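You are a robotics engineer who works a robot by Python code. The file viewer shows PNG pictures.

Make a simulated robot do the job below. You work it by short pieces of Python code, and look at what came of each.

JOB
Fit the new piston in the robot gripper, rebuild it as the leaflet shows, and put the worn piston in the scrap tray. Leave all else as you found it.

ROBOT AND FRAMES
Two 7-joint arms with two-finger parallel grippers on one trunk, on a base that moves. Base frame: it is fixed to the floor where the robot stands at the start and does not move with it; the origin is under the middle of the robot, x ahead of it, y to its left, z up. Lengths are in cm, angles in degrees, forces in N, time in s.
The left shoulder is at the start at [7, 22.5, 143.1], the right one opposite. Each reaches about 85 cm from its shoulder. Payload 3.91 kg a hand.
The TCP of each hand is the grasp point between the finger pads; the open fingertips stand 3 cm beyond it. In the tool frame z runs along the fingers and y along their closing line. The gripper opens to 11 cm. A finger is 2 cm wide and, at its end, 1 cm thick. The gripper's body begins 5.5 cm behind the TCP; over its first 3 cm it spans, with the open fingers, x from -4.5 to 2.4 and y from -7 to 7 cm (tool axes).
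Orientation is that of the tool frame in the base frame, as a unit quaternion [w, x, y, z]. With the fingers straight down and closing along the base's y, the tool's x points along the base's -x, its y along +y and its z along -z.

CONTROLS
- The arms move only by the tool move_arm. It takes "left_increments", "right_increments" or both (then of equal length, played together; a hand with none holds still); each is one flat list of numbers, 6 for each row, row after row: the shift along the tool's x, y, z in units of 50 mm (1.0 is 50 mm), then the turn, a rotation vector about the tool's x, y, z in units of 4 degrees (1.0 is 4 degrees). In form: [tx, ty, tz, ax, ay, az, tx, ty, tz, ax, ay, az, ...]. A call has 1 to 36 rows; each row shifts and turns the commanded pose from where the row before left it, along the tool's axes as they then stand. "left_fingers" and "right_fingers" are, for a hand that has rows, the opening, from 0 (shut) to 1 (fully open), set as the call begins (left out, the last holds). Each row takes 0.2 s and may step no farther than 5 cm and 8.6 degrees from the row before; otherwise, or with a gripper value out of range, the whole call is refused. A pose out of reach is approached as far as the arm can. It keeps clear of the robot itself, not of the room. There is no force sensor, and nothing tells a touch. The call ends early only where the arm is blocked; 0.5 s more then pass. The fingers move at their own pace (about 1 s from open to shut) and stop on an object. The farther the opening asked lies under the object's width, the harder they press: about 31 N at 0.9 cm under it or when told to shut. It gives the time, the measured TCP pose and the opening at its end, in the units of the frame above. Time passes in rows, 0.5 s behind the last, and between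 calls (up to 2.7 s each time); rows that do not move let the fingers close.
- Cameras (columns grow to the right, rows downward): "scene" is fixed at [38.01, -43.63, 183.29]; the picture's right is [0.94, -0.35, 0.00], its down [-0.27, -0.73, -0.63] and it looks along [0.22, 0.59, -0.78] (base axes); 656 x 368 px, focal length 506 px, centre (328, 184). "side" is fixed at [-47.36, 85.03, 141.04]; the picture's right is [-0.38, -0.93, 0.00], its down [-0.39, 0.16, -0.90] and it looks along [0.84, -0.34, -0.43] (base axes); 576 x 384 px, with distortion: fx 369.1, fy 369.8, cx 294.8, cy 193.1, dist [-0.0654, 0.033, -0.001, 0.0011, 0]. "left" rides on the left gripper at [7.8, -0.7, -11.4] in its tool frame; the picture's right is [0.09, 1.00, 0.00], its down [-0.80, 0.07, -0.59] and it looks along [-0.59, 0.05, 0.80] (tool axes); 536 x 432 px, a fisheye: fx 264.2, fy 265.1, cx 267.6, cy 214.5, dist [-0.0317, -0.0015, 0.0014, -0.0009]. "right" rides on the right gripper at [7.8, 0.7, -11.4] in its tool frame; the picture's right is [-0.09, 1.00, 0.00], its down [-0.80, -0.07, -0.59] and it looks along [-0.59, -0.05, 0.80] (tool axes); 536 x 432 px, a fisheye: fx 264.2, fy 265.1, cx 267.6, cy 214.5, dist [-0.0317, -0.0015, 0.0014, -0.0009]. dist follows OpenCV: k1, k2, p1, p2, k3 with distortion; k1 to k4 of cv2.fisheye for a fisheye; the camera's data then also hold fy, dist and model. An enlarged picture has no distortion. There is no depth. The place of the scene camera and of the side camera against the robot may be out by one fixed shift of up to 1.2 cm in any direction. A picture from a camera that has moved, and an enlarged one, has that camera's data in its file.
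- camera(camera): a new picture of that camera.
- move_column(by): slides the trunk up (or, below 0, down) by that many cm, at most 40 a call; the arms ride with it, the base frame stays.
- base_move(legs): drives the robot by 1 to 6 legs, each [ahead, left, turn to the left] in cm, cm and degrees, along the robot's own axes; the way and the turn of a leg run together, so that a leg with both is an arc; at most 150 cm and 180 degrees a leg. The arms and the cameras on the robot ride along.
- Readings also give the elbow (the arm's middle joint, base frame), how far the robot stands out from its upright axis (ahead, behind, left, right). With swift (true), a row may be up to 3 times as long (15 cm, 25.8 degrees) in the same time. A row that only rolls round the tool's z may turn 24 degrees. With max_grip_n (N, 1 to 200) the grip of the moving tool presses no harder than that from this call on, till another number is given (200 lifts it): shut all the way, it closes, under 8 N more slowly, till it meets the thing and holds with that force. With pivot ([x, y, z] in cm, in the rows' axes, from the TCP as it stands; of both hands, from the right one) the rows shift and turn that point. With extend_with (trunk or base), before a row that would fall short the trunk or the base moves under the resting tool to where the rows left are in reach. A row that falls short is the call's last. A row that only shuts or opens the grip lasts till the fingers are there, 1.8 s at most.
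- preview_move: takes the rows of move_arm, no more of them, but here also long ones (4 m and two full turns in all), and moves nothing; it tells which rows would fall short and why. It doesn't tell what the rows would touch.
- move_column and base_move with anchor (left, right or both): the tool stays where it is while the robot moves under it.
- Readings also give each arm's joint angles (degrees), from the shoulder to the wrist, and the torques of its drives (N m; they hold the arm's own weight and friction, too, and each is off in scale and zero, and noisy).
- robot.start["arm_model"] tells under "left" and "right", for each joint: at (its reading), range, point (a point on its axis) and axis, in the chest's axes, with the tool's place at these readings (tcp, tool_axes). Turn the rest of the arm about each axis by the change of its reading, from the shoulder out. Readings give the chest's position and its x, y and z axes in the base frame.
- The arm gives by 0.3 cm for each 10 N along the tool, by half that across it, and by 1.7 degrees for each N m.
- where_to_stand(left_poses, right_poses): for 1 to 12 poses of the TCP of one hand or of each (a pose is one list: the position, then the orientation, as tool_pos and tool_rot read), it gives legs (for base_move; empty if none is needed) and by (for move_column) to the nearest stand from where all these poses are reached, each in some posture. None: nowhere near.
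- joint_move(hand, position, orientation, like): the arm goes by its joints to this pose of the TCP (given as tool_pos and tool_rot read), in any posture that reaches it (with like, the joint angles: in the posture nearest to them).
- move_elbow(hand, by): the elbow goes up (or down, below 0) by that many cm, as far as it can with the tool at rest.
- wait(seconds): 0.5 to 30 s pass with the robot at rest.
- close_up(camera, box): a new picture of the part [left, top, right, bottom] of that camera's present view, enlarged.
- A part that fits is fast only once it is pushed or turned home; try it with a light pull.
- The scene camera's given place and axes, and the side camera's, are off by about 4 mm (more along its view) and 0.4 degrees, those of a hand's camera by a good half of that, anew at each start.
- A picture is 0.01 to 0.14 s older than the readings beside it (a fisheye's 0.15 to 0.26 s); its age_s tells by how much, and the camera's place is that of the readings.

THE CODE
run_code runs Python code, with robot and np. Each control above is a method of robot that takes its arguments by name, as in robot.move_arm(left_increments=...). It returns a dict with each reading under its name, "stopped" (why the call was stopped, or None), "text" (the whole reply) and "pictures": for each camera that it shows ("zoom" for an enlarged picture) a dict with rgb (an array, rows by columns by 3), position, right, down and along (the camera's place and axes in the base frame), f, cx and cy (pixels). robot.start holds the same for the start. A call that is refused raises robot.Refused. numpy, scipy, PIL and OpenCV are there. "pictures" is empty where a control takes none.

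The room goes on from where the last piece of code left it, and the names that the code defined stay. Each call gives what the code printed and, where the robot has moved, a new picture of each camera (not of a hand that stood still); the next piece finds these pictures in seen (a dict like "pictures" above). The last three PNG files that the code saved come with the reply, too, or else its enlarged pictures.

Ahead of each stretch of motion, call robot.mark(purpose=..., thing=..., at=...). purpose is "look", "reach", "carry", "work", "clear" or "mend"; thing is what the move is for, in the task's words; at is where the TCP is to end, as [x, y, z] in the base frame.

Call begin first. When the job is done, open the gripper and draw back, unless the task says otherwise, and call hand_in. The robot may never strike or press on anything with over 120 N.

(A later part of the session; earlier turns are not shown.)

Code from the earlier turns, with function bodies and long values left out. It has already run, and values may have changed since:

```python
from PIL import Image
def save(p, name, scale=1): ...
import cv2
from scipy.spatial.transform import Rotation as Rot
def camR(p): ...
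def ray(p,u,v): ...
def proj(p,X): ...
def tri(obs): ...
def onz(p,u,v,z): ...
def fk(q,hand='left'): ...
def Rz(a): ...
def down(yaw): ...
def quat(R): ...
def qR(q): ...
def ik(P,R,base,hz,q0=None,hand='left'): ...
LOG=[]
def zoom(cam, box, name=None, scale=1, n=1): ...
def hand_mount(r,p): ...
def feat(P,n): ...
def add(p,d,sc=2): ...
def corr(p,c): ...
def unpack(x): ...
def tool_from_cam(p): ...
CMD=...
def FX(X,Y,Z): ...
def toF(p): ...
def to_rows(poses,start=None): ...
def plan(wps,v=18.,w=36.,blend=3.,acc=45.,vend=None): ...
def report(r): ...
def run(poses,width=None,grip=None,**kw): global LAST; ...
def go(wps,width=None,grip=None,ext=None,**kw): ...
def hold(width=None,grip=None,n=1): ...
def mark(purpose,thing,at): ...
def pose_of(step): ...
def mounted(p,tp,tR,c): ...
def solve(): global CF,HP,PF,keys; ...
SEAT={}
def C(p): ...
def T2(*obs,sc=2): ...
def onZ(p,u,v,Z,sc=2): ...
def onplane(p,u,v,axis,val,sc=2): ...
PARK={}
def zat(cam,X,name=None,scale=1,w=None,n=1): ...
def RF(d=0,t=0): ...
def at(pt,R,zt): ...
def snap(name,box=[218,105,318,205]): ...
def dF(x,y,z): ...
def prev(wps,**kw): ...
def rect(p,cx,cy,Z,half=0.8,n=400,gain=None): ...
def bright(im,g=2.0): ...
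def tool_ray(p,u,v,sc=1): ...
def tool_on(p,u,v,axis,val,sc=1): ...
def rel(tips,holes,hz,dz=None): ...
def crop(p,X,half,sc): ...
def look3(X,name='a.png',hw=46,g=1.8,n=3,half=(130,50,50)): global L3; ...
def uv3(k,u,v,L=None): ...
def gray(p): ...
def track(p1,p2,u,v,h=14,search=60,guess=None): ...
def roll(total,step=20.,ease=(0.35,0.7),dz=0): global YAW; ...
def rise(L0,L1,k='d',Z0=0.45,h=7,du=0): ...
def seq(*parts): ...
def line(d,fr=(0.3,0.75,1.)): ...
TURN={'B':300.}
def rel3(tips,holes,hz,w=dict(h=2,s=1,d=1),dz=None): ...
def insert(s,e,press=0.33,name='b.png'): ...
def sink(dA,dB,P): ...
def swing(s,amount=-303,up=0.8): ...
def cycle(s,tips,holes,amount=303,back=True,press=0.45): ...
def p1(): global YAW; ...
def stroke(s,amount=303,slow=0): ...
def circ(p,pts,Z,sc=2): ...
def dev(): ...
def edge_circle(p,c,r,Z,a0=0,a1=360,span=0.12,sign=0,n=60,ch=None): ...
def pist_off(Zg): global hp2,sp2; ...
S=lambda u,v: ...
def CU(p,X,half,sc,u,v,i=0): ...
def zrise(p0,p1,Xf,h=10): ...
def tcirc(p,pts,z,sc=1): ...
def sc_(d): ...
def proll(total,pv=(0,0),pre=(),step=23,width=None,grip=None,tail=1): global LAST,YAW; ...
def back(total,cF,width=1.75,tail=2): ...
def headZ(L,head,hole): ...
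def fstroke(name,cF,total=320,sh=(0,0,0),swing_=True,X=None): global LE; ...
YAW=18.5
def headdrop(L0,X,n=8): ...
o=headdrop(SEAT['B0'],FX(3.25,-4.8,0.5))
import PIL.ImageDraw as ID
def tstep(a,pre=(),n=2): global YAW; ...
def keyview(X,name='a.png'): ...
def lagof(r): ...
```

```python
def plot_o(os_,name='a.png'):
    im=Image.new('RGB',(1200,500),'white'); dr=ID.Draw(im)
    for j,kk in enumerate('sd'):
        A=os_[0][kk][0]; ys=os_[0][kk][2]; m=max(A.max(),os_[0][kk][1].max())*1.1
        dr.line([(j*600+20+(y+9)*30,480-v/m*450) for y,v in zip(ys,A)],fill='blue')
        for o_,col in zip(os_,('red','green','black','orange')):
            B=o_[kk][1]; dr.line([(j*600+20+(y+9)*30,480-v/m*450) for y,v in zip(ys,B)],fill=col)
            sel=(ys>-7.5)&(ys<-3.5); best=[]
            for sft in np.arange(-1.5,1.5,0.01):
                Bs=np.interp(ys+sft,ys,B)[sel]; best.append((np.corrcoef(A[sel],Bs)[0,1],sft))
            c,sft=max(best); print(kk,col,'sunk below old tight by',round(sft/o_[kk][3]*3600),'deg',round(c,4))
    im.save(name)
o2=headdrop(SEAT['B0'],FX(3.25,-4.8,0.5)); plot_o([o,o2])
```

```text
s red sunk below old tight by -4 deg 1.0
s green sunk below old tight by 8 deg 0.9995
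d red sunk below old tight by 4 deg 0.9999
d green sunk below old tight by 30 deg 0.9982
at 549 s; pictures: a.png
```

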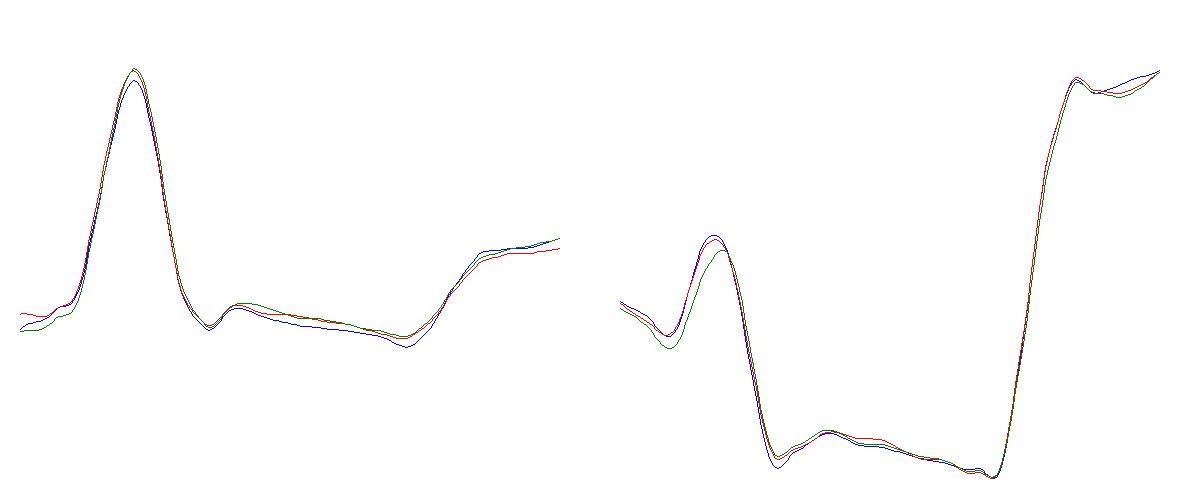

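```python
last=0.6
for i in range(6):
    r=tstep(7,n=1); tq=abs(r['left_joint torques'][6])
    if tq>1.2 or lagof(r)>2.3 or tq<last-0.25: break
    last=tq
keyview(FX(3.25,-4.8,0.6))
```

```text
#231 t=549.6 cmdF=[ 3.43 -4.86 11.  ] dRead=[-0.32 -0.05  0.2 ] dCam=[-0.16 -0.04  0.18] dRot=[-0.16  0.28  1.03] w=8.43 q=[  90   88 -108  122  -74  -10   28] tq=[ 5.34  0.43  6.39  1.9   0.16 -0.48 -0.67] cz=140.58 
   yaw -42.5 lag 0.9 j7 27.7 tq7 -0.67 w 8.43
#232 t=550.1 cmdF=[ 3.43 -4.86 11.  ] dRead=[-0.33 -0.05  0.2 ] dCam=[-0.19 -0.11  0.31] dRot=[-0.03  0.21  1.09] w=8.43 q=[  89   88 -108  122  -74  -10   21] tq=[ 5.33 -0.23  6.02  2.29 -0.09 -0.32 -0.77] cz=140.58 
   yaw -49.5 lag 1.12 j7 21.0 tq7 -0.77 w 8.43
#233 t=550.6 cmdF=[ 3.43 -4.86 11.  ] dRead=[-0.34 -0.06  0.2 ] dCam=[-0.2  -0.03  0.23] dRot=[0.1  0.22 1.51] w=8.43 q=[  89   88 -108  122  -74  -10   14] tq=[ 4.72 -0.46  6.41  2.27 -0.15 -0.29 -0.82] cz=140.58 
   yaw -56.5 lag 1.51 j7 14.4 tq7 -0.82 w 8.43
#234 t=551.2 cmdF=[ 3.43 -4.86 11.  ] dRead=[-0.34 -0.02  0.2 ] dCam=[-0.08 -0.01  0.16] dRot=[-0.05  0.25  1.39] w=8.43 q=[  88   88 -107  122  -74  -10    7] tq=[ 6.3  -0.61  6.63  1.84  0.29 -0.26 -0.9 ] cz=140.58 
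   yaw -63.5 lag 1.48 j7 7.2 tq7 -0.9 w 8.43
#235 t=551.7 cmdF=[ 3.43 -4.86 11.  ] dRead=[-0.34 -0.    0.2 ] dCam=[-0.2   0.09  0.27] dRot=[-0.14  0.16  1.92] w=8.43 q=[  88   88 -107  122  -74  -10    1] tq=[ 5.23 -0.82  6.46  2.27 -0.09 -0.44 -0.86] cz=140.58 
   yaw -70.5 lag 1.99 j7 0.6 tq7 -0.86 w 8.43
#236 t=552.2 cmdF=[ 3.43 -4.86 11.  ] dRead=[-0.34 -0.    0.2 ] dCam=[-0.13 -0.02  0.21] dRot=[-0.06  0.11  1.76] w=8.43 q=[  88   88 -106  122  -74  -10   -7] tq=[ 5.55 -0.04  6.72  2.39  0.18 -0.26 -1.11] cz=140.58 
   yaw -77.5 lag 1.66 j7 -6.6 tq7 -1.11 w 8.43
at 552 s; pictures: scene, left, side, a.png
```

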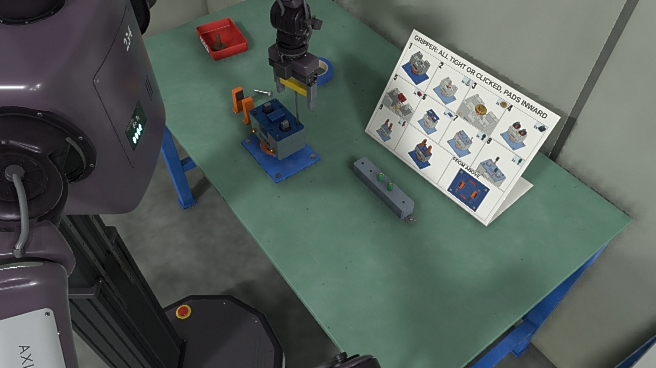

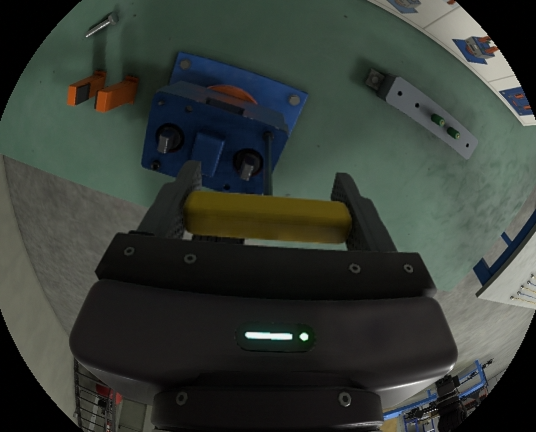

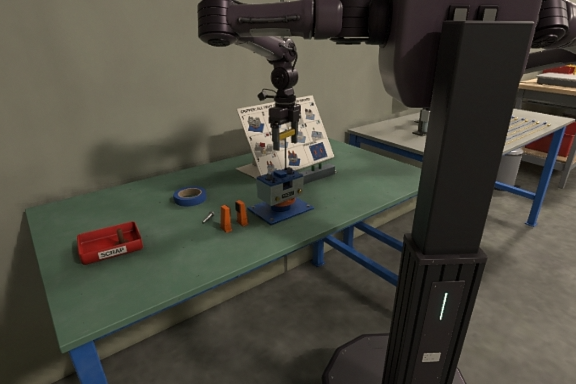

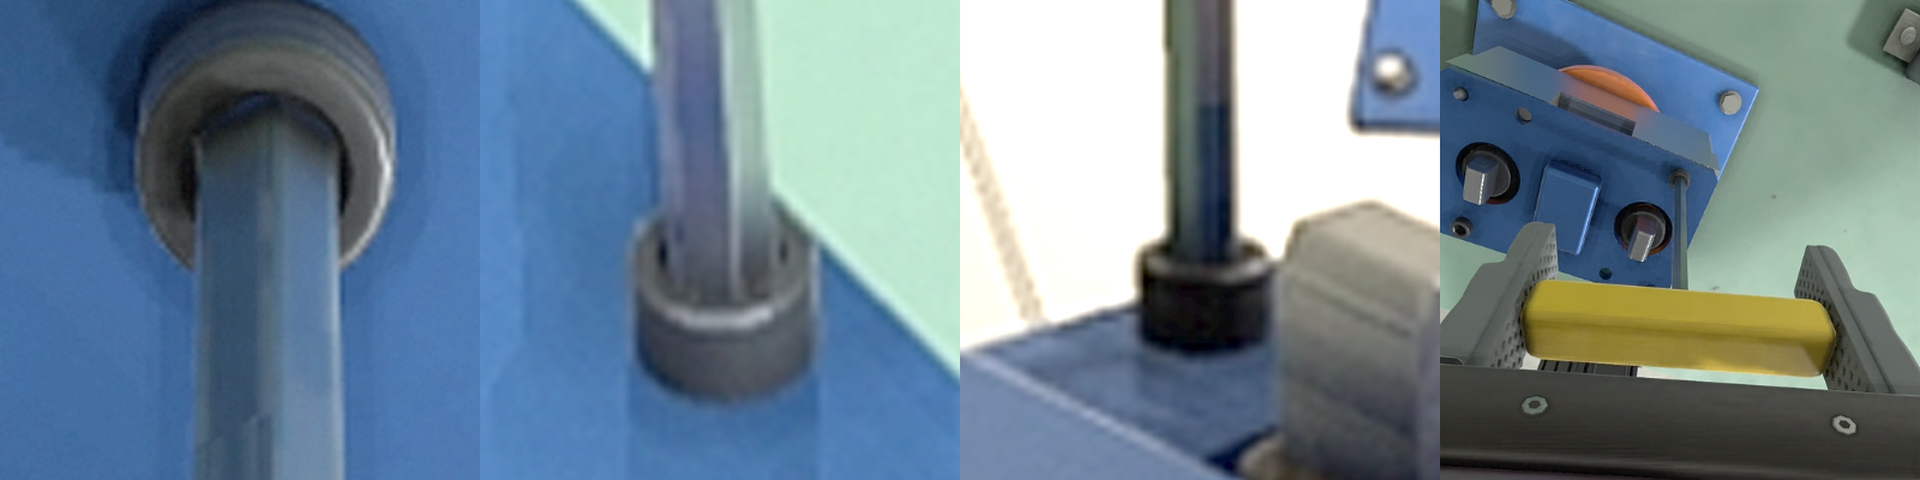

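```python
o3=headdrop(SEAT['B0'],FX(3.25,-4.8,0.5)); plot_o([o,o2,o3])
for i in (27,28,29,51,52): L=LOG[i]; print(i+1,L['r']['left_joint angles'][6],L['r']['left_joint torques'][6],np.degrees(Rot.from_matrix(L['Rc']@L['cmd'][1].T).as_rotvec()))
print(TURN)
```

```text
s red sunk below old tight by -4 deg 1.0
s green sunk below old tight by 8 deg 0.9995
s black sunk below old tight by 8 deg 0.9995
d red sunk below old tight by 4 deg 0.9999
d green sunk below old tight by 30 deg 0.9982
d black sunk below old tight by 26 deg 0.9944
28 -140.2 0.05 [0.28 0.13 0.15]
29 -79.9 0.0 [ 0.41 -0.01  0.29]
30 159.2 0.03 [-0.04 -0.03  0.02]
52 -147.5 0.04 [0.2  0.14 0.03]
53 150.6 -0.03 [0.26 0.2  0.11]
{'B': np.float64(2100.0), 'A': np.int64(1815)}
at 552 s; pictures: a.png
```

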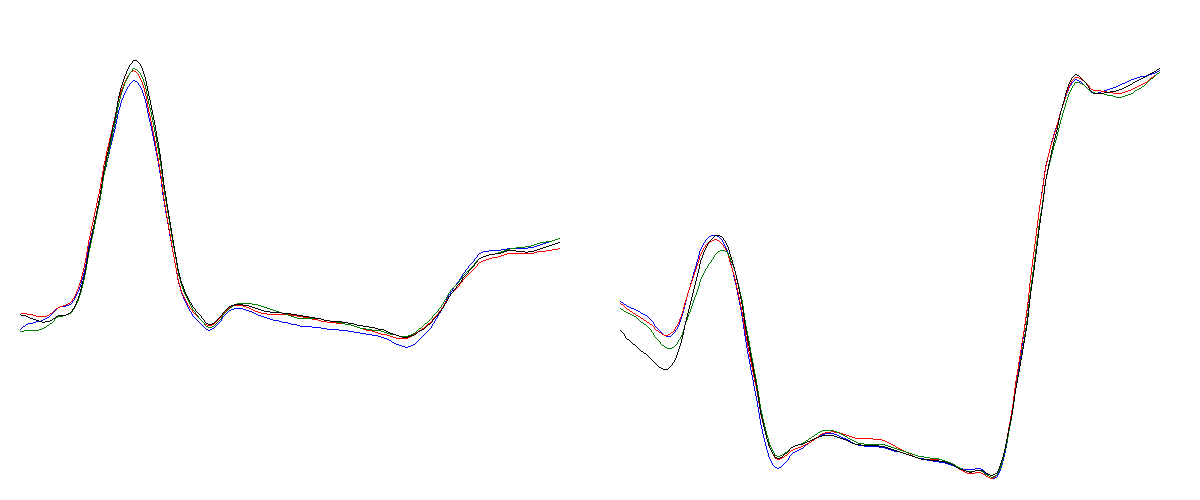

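```python
oA=headdrop(SEAT['A0'],FX(-3.25,4.8,0.5)); plot_o([oA],'b.png')
mark('carry','hex key',FX(-3.05,4.82,11.8))
tgt=FX(-3.05,4.8,11.85); R=RF(-23)
p0=CMD[0].copy()
pre=[(p0,RF(YAW+3.5)),(p0+[0,0,0.25],RF(YAW+4)),(p0+[0,0,0.9],RF(YAW+4))]
poses=seq(lambda:pre,lambda:plan([(p0+[0,0,3.3],RF(YAW+10)),(tgt+[0,0,2.4],RF(-26)),(tgt,R,6)],blend=[1.2,1.2],v=16,w=40))
print(np.round([toF(a[0]) for a in poses],1))
run(poses+[poses[-1]]*2); YAW=-23
im=look3(FX(-3.25,4.8,0.6),half=(80,30,30),g=2.4); save(im,'a.png',1.4)
```

```text
s red sunk below old tight by -39 deg 0.9957
d red sunk below old tight by -35 deg 0.9579
[[ 3.4 -4.9 11. ]
 [ 3.4 -4.9 11.3]
 [ 3.4 -4.9 11.9]
 [ 3.4 -4.9 12.8]
 [ 3.  -4.2 14.3]
 [ 1.7 -2.3 14.3]
 [ 0.5 -0.5 14.3]
 [-0.7  1.4 14.3]
 [-2.   3.2 14.3]
 [-2.8  4.4 14.2]
 [-3.   4.8 13.5]
 [-3.   4.8 12.4]
 [-3.   4.8 11.8]]
#237 t=555.2 cmdF=[-3.05  4.8  11.85] dRead=[-0.26 -0.03  0.24] dCam=[-0.17  0.    0.2 ] dRot=[ 0.02  0.18 -0.19] w=8.43 q=[ 76 114 -99 135 -70 -11  32] tq=[ 0.23  3.23  5.4   1.64 -0.06 -0.07 -0.06] cz=140.32
at 555 s; pictures: scene, left, side, b.png, a.png
```

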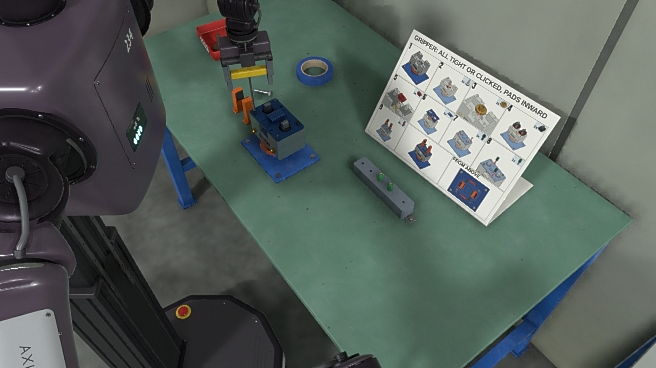

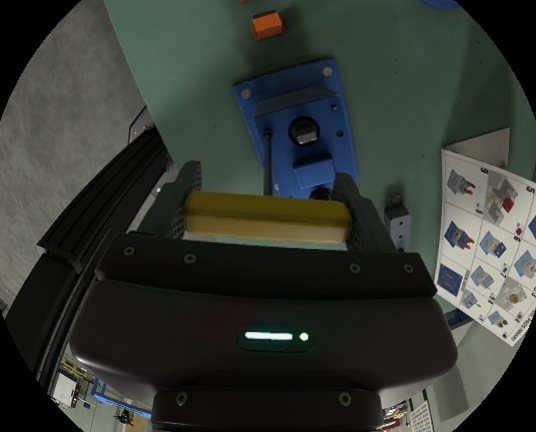

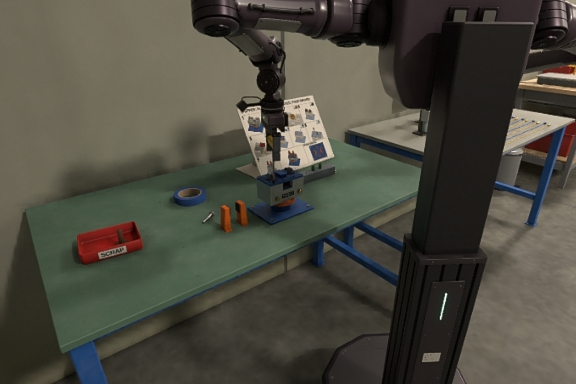

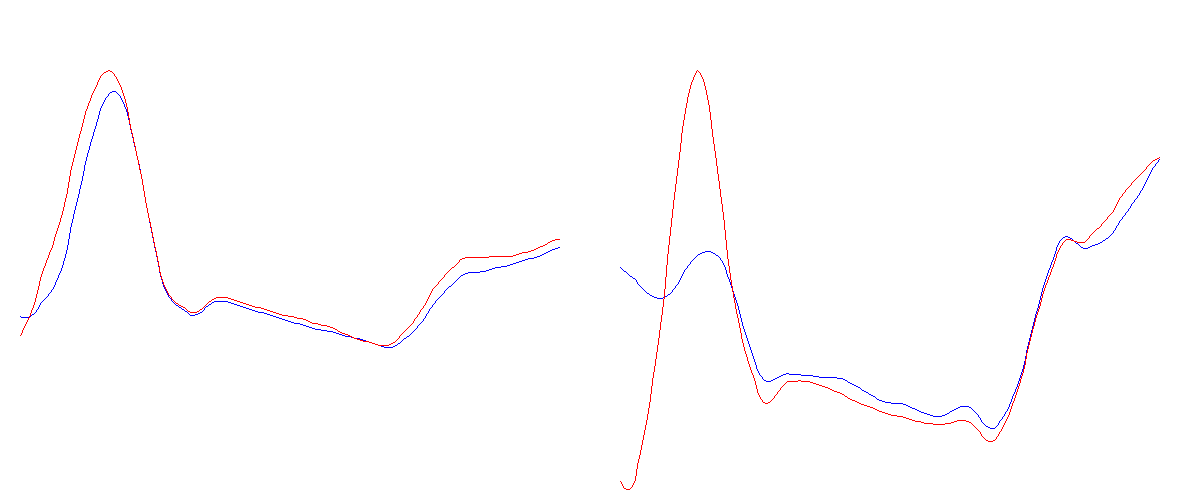

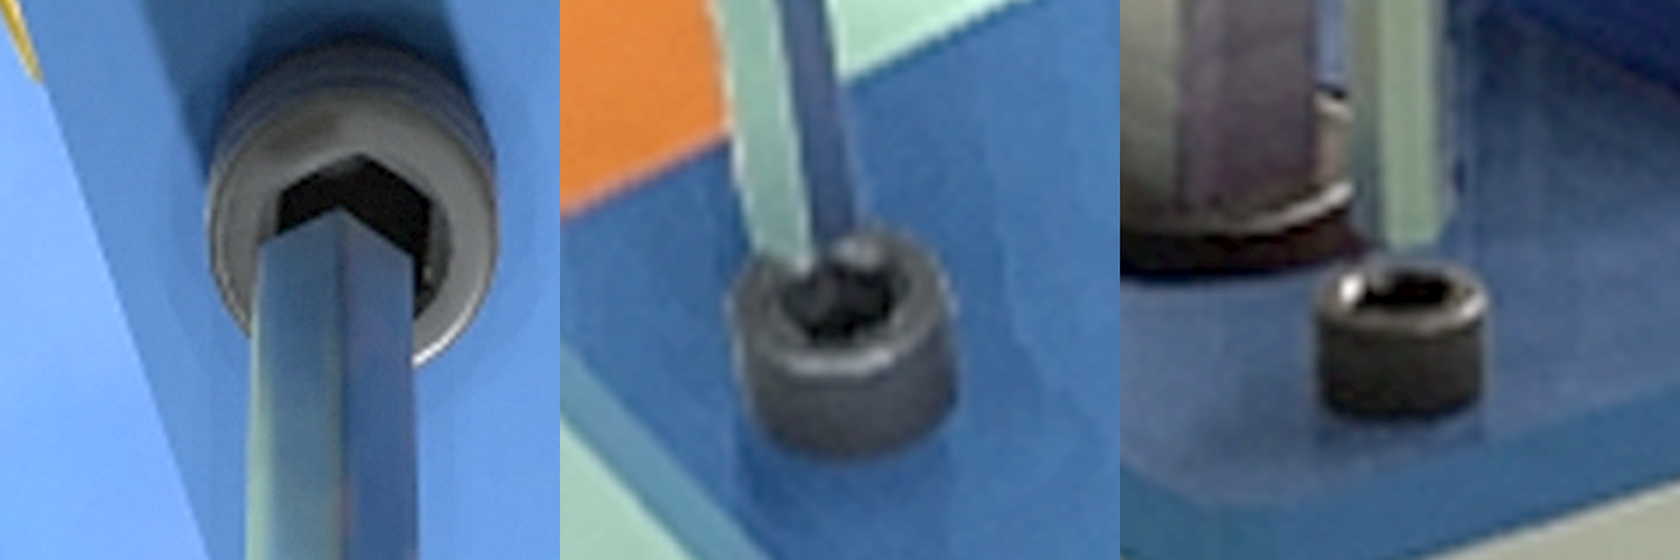

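```python
e=rel3(sc_(dict(h=(336,285),s=(805,238),d=(1408,237))),sc_(dict(h=(354,227),s=(842,297),d=(1401,293))),0.52); print(e)
dA=zat('side',CMD[0]-[0,0,5],n=2); eK=e[0]; assert np.abs(eK[:2]).max()<0.2
mark('work','near cover screw',CMD[0]+dF(-eK[0],-eK[1],-eK[2]-0.4))
run([(CMD[0]+dF(-eK[0],-eK[1],-z),CMD[1]) for z in (0.12,eK[2]-0.08,eK[2]+0.1,eK[2]+0.22,eK[2]+0.22,eK[2]+0.22)])
im=look3(FX(-3.25,4.8,0.6),half=(80,30,30),g=2.4); save(im,'a.png',1.4)
dB=zat('side',CMD[0]-[0,0,5],n=2)
P=CMD[0]+[0,0,-2.2]; sk=[sink(dA,dB,P+CMD[1][:,1]*j) for j in (4.6,-4.6)]; print(sk, 'depth',-max(sk,key=lambda a:a[1])[0][2]-eK[2])
```

```text
(array([-0.08, -0.02,  0.4 ]), array([-0.02,  0.03, -0.01,  0.04, -0.04, -0.02,  0.  , -0.02,  0.03]))
#238 t=556.5 cmdF=[-2.97  4.82 11.23] dRead=[-0.26 -0.11  0.24] dCam=[-0.1  -0.14  0.17] dRot=[-0.04  0.24 -0.31] w=8.43 q=[  75  113 -100  134  -68  -12   31] tq=[-0.58  3.86  5.2   1.5   0.   -0.24 -0.05] cz=140.32 
[(array([ 0.  ,  0.09, -0.64]), 0.89), (array([-0.  ,  0.05, -0.62]), 0.98)] depth 0.2178545454331286
at 557 s; pictures: scene, left, side, a.png
```

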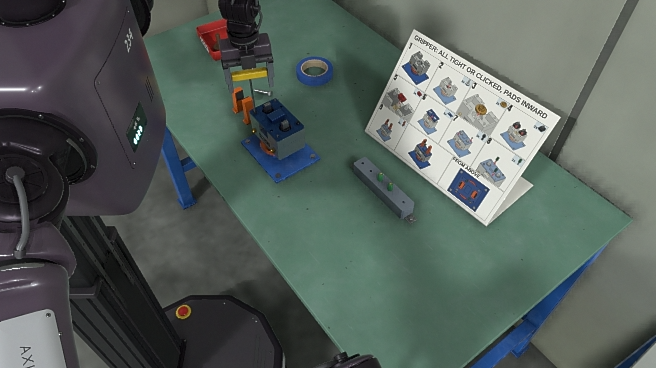

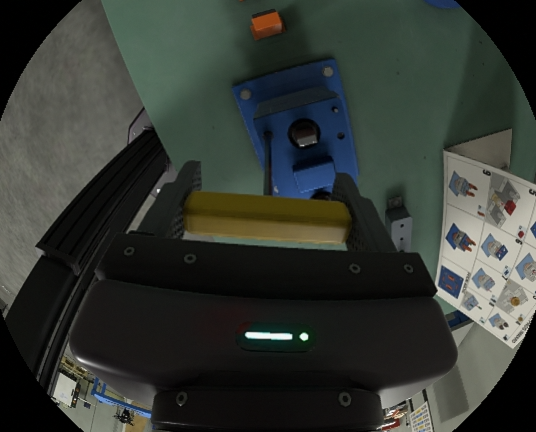

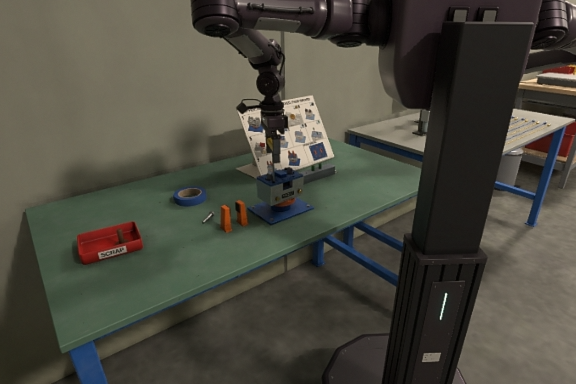

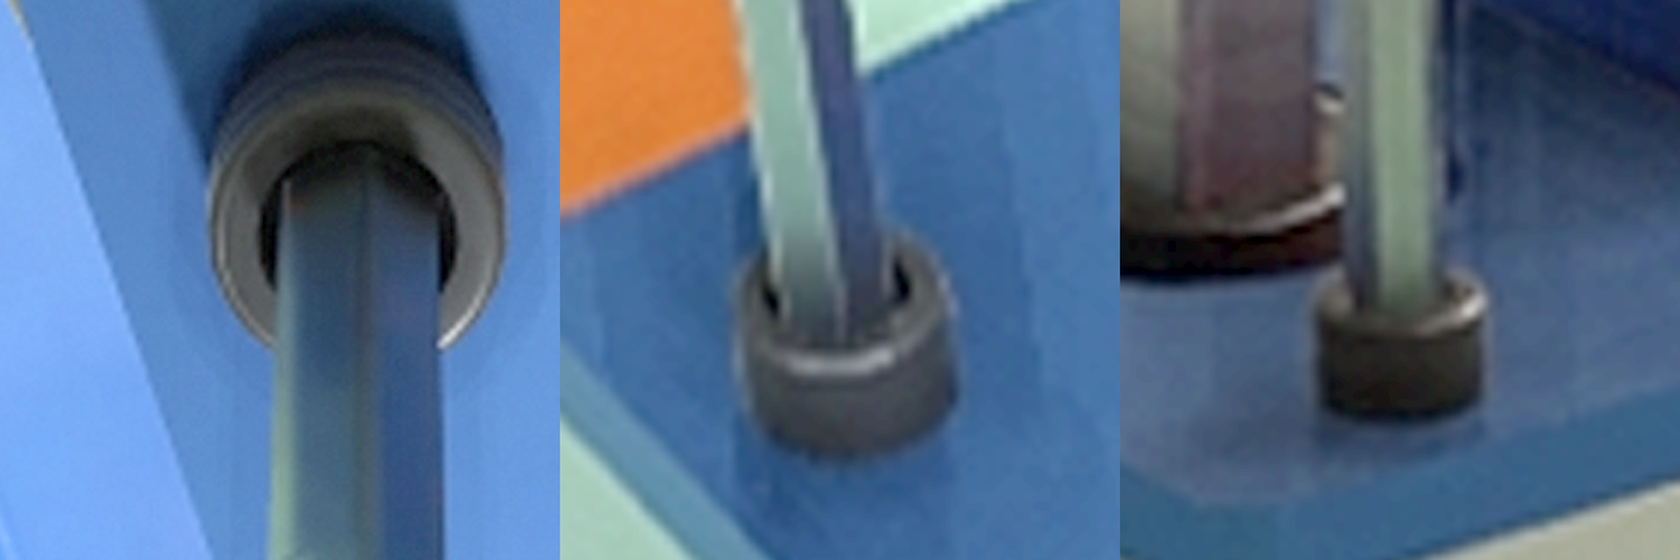

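```python
mark('work','near cover screw',CMD[0]+[0,0,-0.22])
r=tstep(96,pre=[(0,0,-0.12),(0,0,-0.22)],n=12)
tq=max(abs(r['left_joint torques'][6]),0); est=0.5*(tq+lagof(r)/1.7); print('est',est)
keyview(FX(-3.25,4.8,0.6))
```

```text
#239 t=559.7 cmdF=[-2.97  4.82 11.01] dRead=[-0.35 -0.05  0.24] dCam=[-0.19 -0.02  0.34] dRot=[ 0.13 -0.03  1.9 ] w=8.43 q=[  73  112 -100  134  -66  -13  -63] tq=[ 0.79  3.86  6.38  1.39  0.12 -0.89 -1.22] cz=140.86 
   yaw -119 lag 1.87 j7 -62.8 tq7 -1.22 w 8.43
est 1.1601463036314479
at 560 s; pictures: scene, left, side, a.png
```

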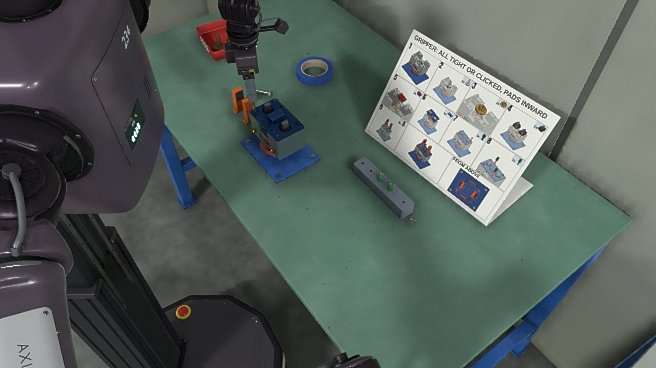

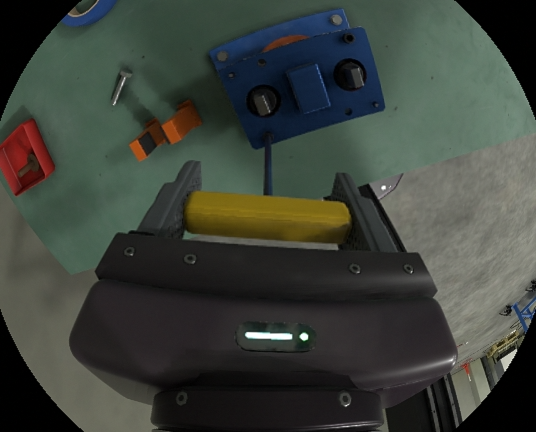

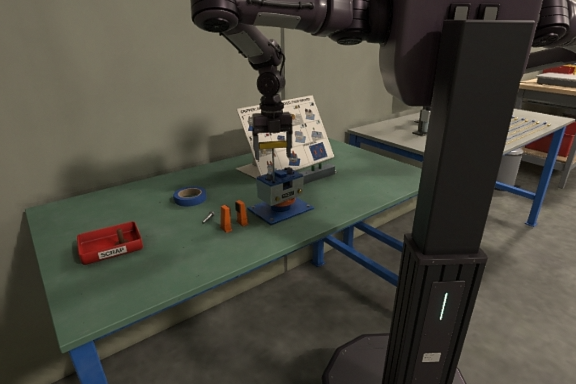

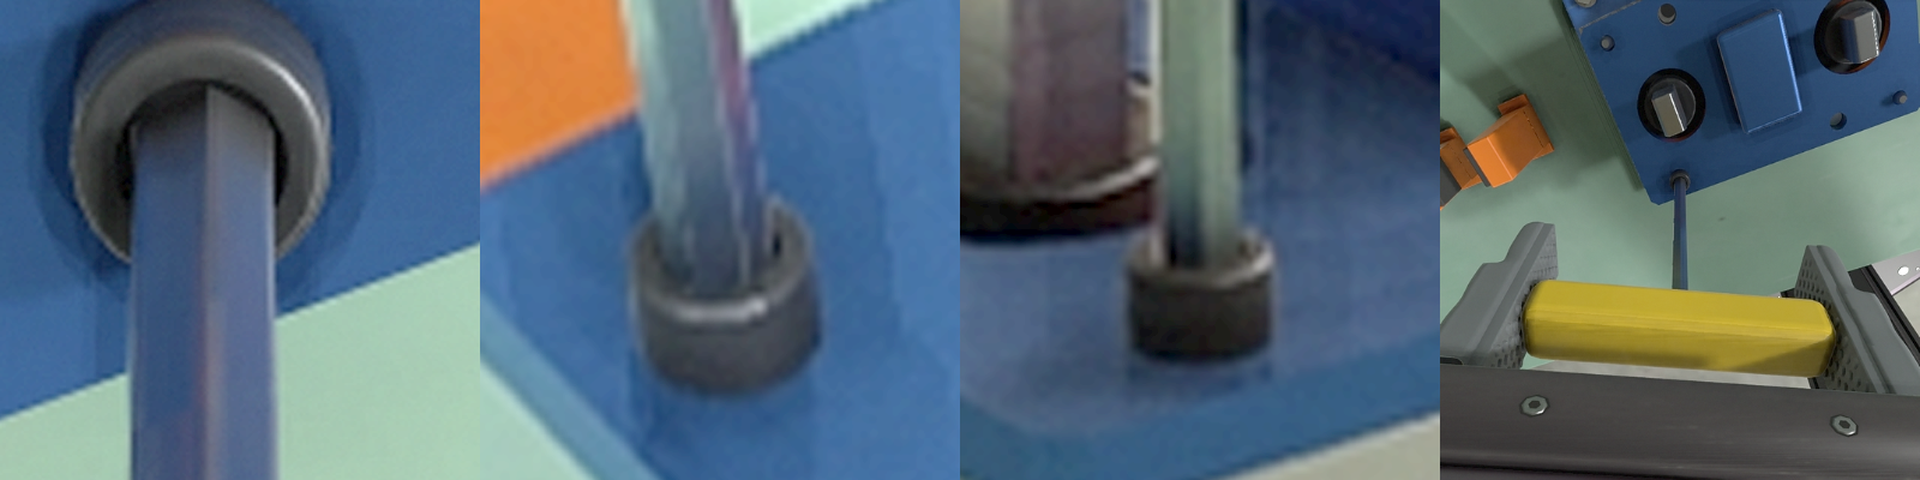

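```python
oA2=headdrop(SEAT['A0'],FX(-3.25,4.8,0.5)); plot_o([oA,oA2],'b.png')
tgt=FX(13.06,-34.68,2.75); R=RF()
mark('carry','hex key',FX(13.06,-34.68,-1.3))
p0=CMD[0].copy()
pre=[(p0,RF(YAW+3.5)),(p0+[0,0,0.25],RF(YAW+4.5)),(p0+[0,0,0.9],RF(YAW+4.5))]
poses=seq(lambda:pre,lambda:plan([(p0+[0,0,3.4],RF(YAW+10)),(FX(6,-15,14.2),RF(-50)),(tgt+[0,0,6.5],RF(-3)),(tgt,R,9)],blend=[1.2,4,2.5],v=20,w=40))
print(len(poses)); print(np.round([toF(a[0]) for a in poses],1))
run(poses+[poses[-1]]*2); YAW=0
im=look3(FX(12.96,-34.64,-8.7),half=(100,30,30),g=2.0); save(im,'a.png',1.4)
```

```text
s red sunk below old tight by -39 deg 0.9957
s green sunk below old tight by 2 deg 0.9994
d red sunk below old tight by -35 deg 0.9579
d green sunk below old tight by 6 deg 0.9923
24
[[ -3.    4.8  11. ]
 [ -3.    4.8  11.3]
 [ -3.    4.8  11.9]
 [ -3.    4.8  12.7]
 [ -2.8   4.4  14.3]
 [ -1.7   2.   14.4]
 [ -0.5  -0.6  14.4]
 [  0.6  -3.2  14.3]
 [  1.8  -5.7  14.3]
 [  3.   -8.3  14.3]
 [  4.1 -10.9  14.2]
 [  5.3 -13.5  14.2]
 [  6.4 -16.3  13.8]
 [  7.6 -19.4  13.1]
 [  8.7 -22.6  12.3]
 [  9.9 -25.8  11.5]
 [ 11.  -29.   10.7]
 [ 12.1 -32.    9.9]
 [ 12.8 -33.8   9.1]
 [ 13.  -34.5   8. ]
 [ 13.1 -34.7   6.4]
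 [ 13.1 -34.7   4.7]
 [ 13.1 -34.7   3.2]
 [ 13.1 -34.7   2.8]]
#240 t=565.6 cmdF=[ 13.06 -34.68   2.75] dRead=[-0.16 -0.07  0.26] dCam=[-0.1   0.15  0.07] dRot=[-0.08  0.03  0.02] w=8.43 q=[  81   22 -110   58  -66    5   75] tq=[19.48  1.33  5.68 -0.34  0.1  -0.01 -0.08] cz=139.91
at 566 s; pictures: scene, left, side, b.png, a.png
```

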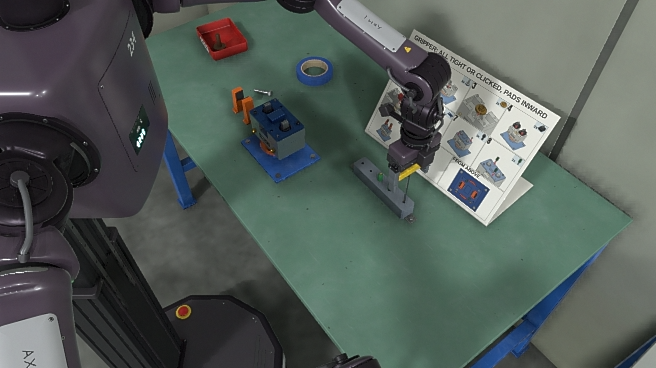

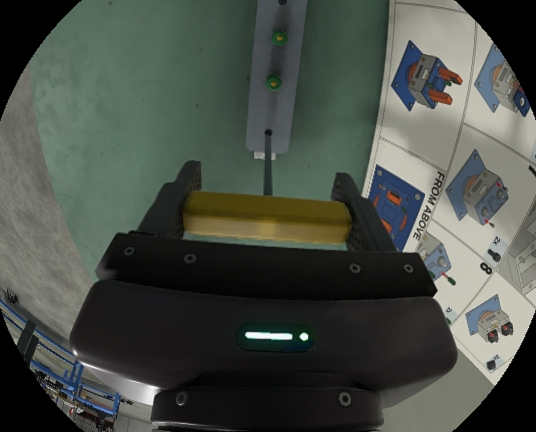

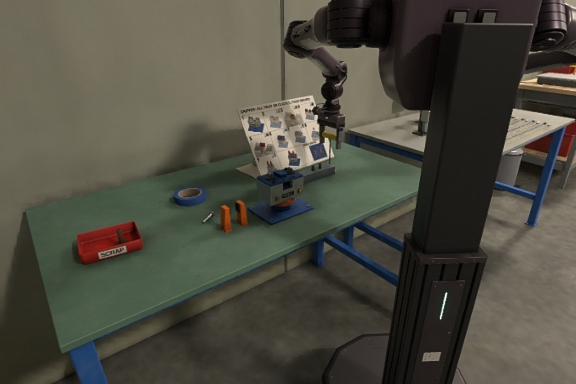

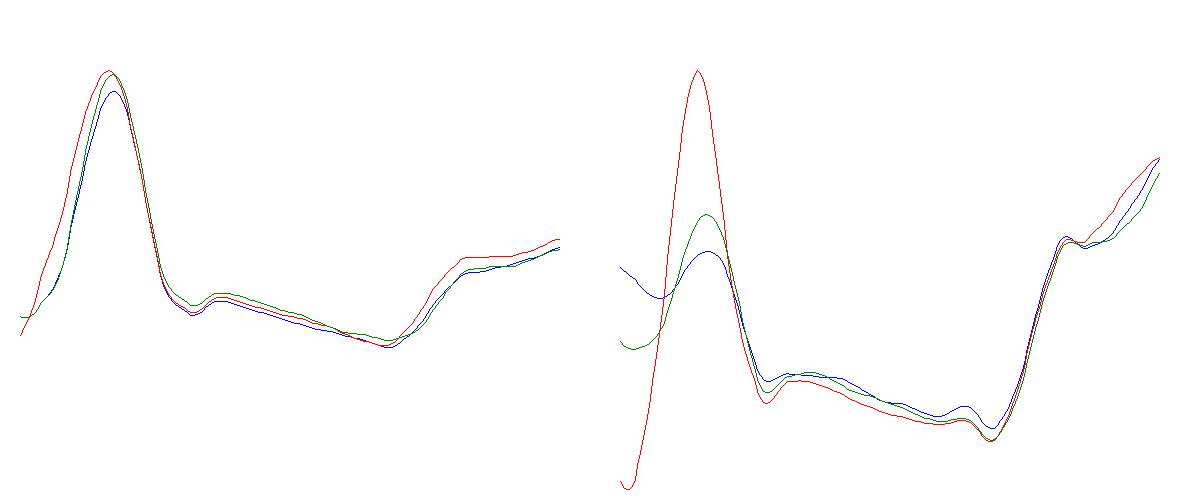

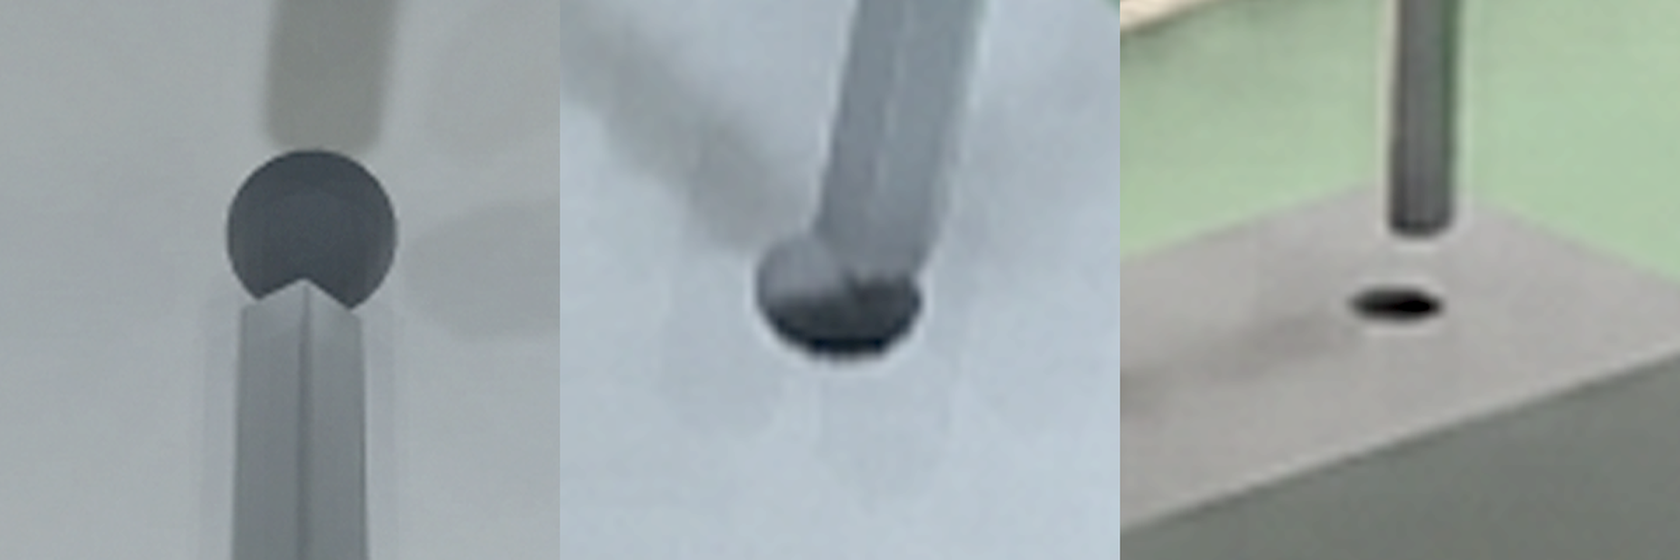

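```python
e=rel3(sc_(dict(h=(302,342),s=(872,248),d=(1420,228))),sc_(dict(h=(312,233),s=(839,296),d=(1396,304))),-8.85); print(e)
e=e[0]; assert np.abs(e[:2]).max()<0.35
p1=CMD[0]+dF(-e[0],-e[1],0)
mark('carry','hex key',[p1[0],p1[1],FX(0,0,-1.3)[2]])
run([(p1+[0,0,-z],CMD[1]) for z in (0.15,0.35,e[2]+0.02,e[2]+0.25,e[2]+0.25)])
dv=dev(); print(dv)
im=look3(FX(12.96,-34.64,-8.7),half=(100,30,30),g=2.0); save(im,'a.png',1.4)
```

```text
(array([-0.02, -0.23,  0.59]), array([-0.01,  0.04, -0.01,  0.04, -0.05, -0.  , -0.01, -0.03,  0.03]))
#241 t=566.7 cmdF=[ 13.08 -34.45   1.91] dRead=[-0.2  -0.06  0.25] dCam=[-0.11  0.04  0.27] dRot=[-0.17  0.19  0.03] w=8.43 q=[  80   22 -110   57  -65    5   74] tq=[19.    1.15  5.92 -1.   -0.07 -0.12 -0.06] cz=139.91 
[-0.16 -0.01  0.26]
at 567 s; pictures: scene, left, side, a.png
```

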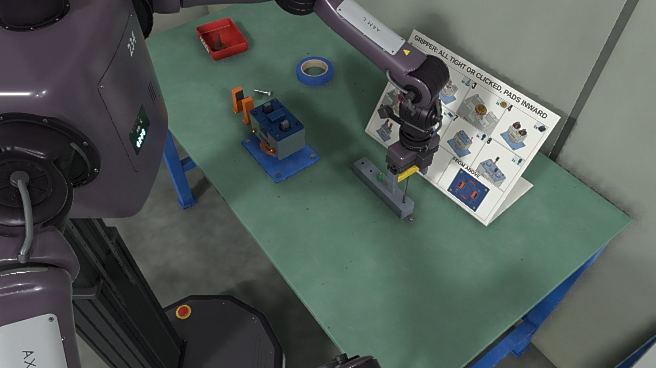

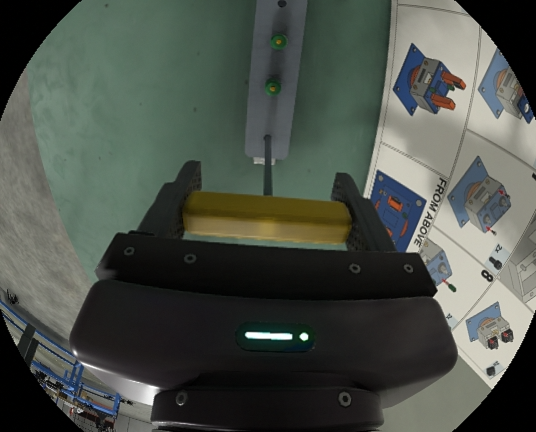

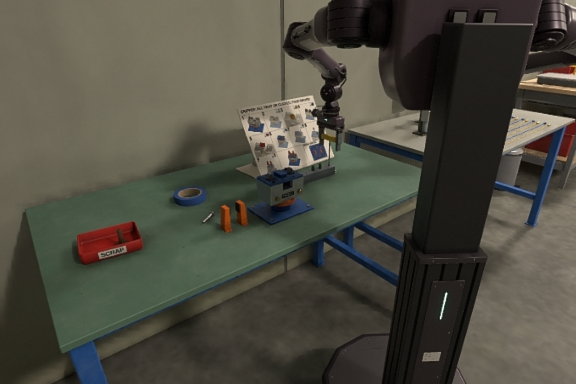

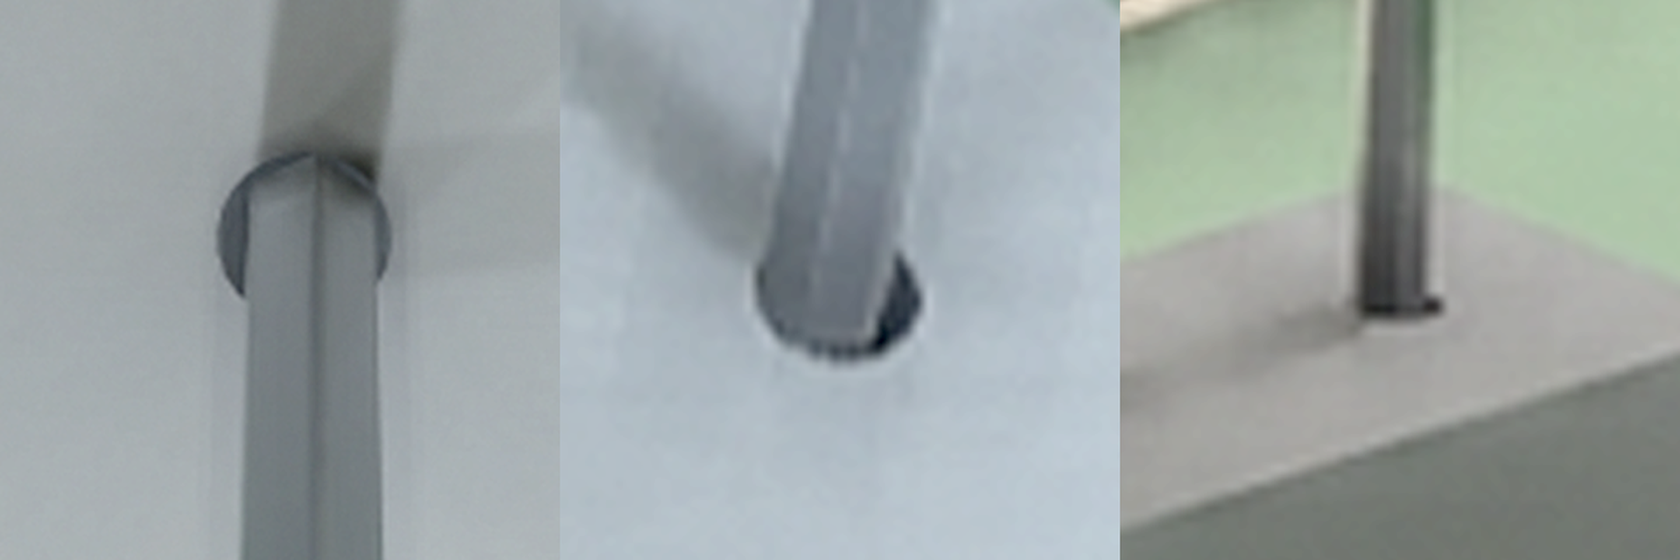

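```python
p=FX(13.05,-34.52,-1.35)
mark('carry','hex key',p)
go([(p,RF(),7)])
mark('clear','hex key',p+[0,0,5])
hold(10.4,n=1)
go([(p+[0,0,5.0],RF())],v=14)
pD,RD=PARK['sensorD'][:2] if not isinstance(PARK['sensorD'],dict) else PARK['sensorD']['cmd']
print(toF(pD),np.degrees(Rot.from_matrix(RD@RF(0,15).T).as_rotvec()))
mark('reach','far green sensor',pD)
hov=pD+dF(0.1,0,2.2)
poses=plan([(FX(13.05,-29.5,3.2),RF(0,8)),(hov,RD,10)],blend=[3],v=14)
print(np.round([toF(a[0]) for a in poses],1))
run(poses+[poses[-1]]*2,width=2.4)
im=look3(FX(12.96,-29.69,-6.9),half=(160,40,40),g=1.6); save(im,'a.png',1.4)
h=zoom('left',[218,105,318,205],n=3); save(np.hstack([bright(h['rgb'],1.6),bright(SEAT['sensorD']['h']['rgb'],1.6)]),'b.png',1.5); print(h['f'],h['cy'],SEAT['sensorD']['h']['f'],SEAT['sensorD']['h']['cy'])
```

```text
#242 t=567.8 cmdF=[ 13.05 -34.52  -1.35] dRead=[-0.17 -0.03  0.19] dCam=[-0.18 -0.05  0.21] dRot=[ 0.21 -0.08  0.05] w=8.43 q=[  77   19 -111   51  -62    5   72] tq=[18.09  1.25  4.31 -0.63 -0.36 -0.12  0.03] cz=139.91 
#243 t=568.6 cmdF=[ 13.05 -34.52  -1.35] dRead=[-0.14 -0.03  0.21] dCam=[-0.15 -0.05  0.23] dRot=[ 0.31 -0.12  0.07] w=10.39 q=[  77   19 -111   51  -62    5   72] tq=[18.54  0.44  4.63 -0.55 -0.05  0.02 -0.12] cz=139.91 
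#244 t=569.9 cmdF=[ 13.05 -34.52   3.65] dRead=[-0.12  0.07  0.2 ] dCam=[-0.07 -0.08  0.28] dRot=[ 0.13 -0.2  -0.09] w=10.39 q=[  82   23 -108   59  -68    4   74] tq=[18.41  1.6   6.4  -0.23 -0.07 -0.19  0.04] cz=139.91 
[ 12.95 -29.05  -5.3 ] [ 9.59 12.89 72.87]
[[ 13.1 -34.4   3.6]
 [ 13.  -34.    3.6]
 [ 13.  -33.5   3.6]
 [ 13.  -33.    3.5]
 [ 13.  -32.6   3.5]
 [ 13.  -32.1   3.4]
 [ 13.1 -31.6   3.4]
 [ 13.  -31.2   3.3]
 [ 13.1 -30.7   3.3]
 [ 13.  -30.2   3.3]
 [ 13.  -29.8   3.2]
 [ 13.  -29.6   2.9]
 [ 13.  -29.4   2.4]
 [ 13.  -29.4   1.8]
 [ 13.1 -29.4   1.2]
 [ 13.  -29.3   0.6]
 [ 13.1 -29.3  -0. ]
 [ 13.  -29.2  -0.6]
 [ 13.1 -29.2  -1.2]
 [ 13.  -29.1  -1.9]
 [ 13.  -29.1  -2.5]
 [ 13.  -29.1  -2.9]
 [ 13.  -29.1  -3.1]]
#245 t=575.0 cmdF=[ 13.05 -29.05  -3.1 ] dRead=[-0.09  0.2   0.25] dCam=[-0.08  0.03  0.13] dRot=[ 0.04 -0.11  0.23] w=2.39 q=[  70   42 -105   72  -45    0   67] tq=[15.68  2.47  6.53  1.15  0.53  0.11 -0.1 ] cz=140.12 
1302.4 582.4 1302.4 582.4
at 575 s; pictures: scene, left, side, a.png, b.png
```

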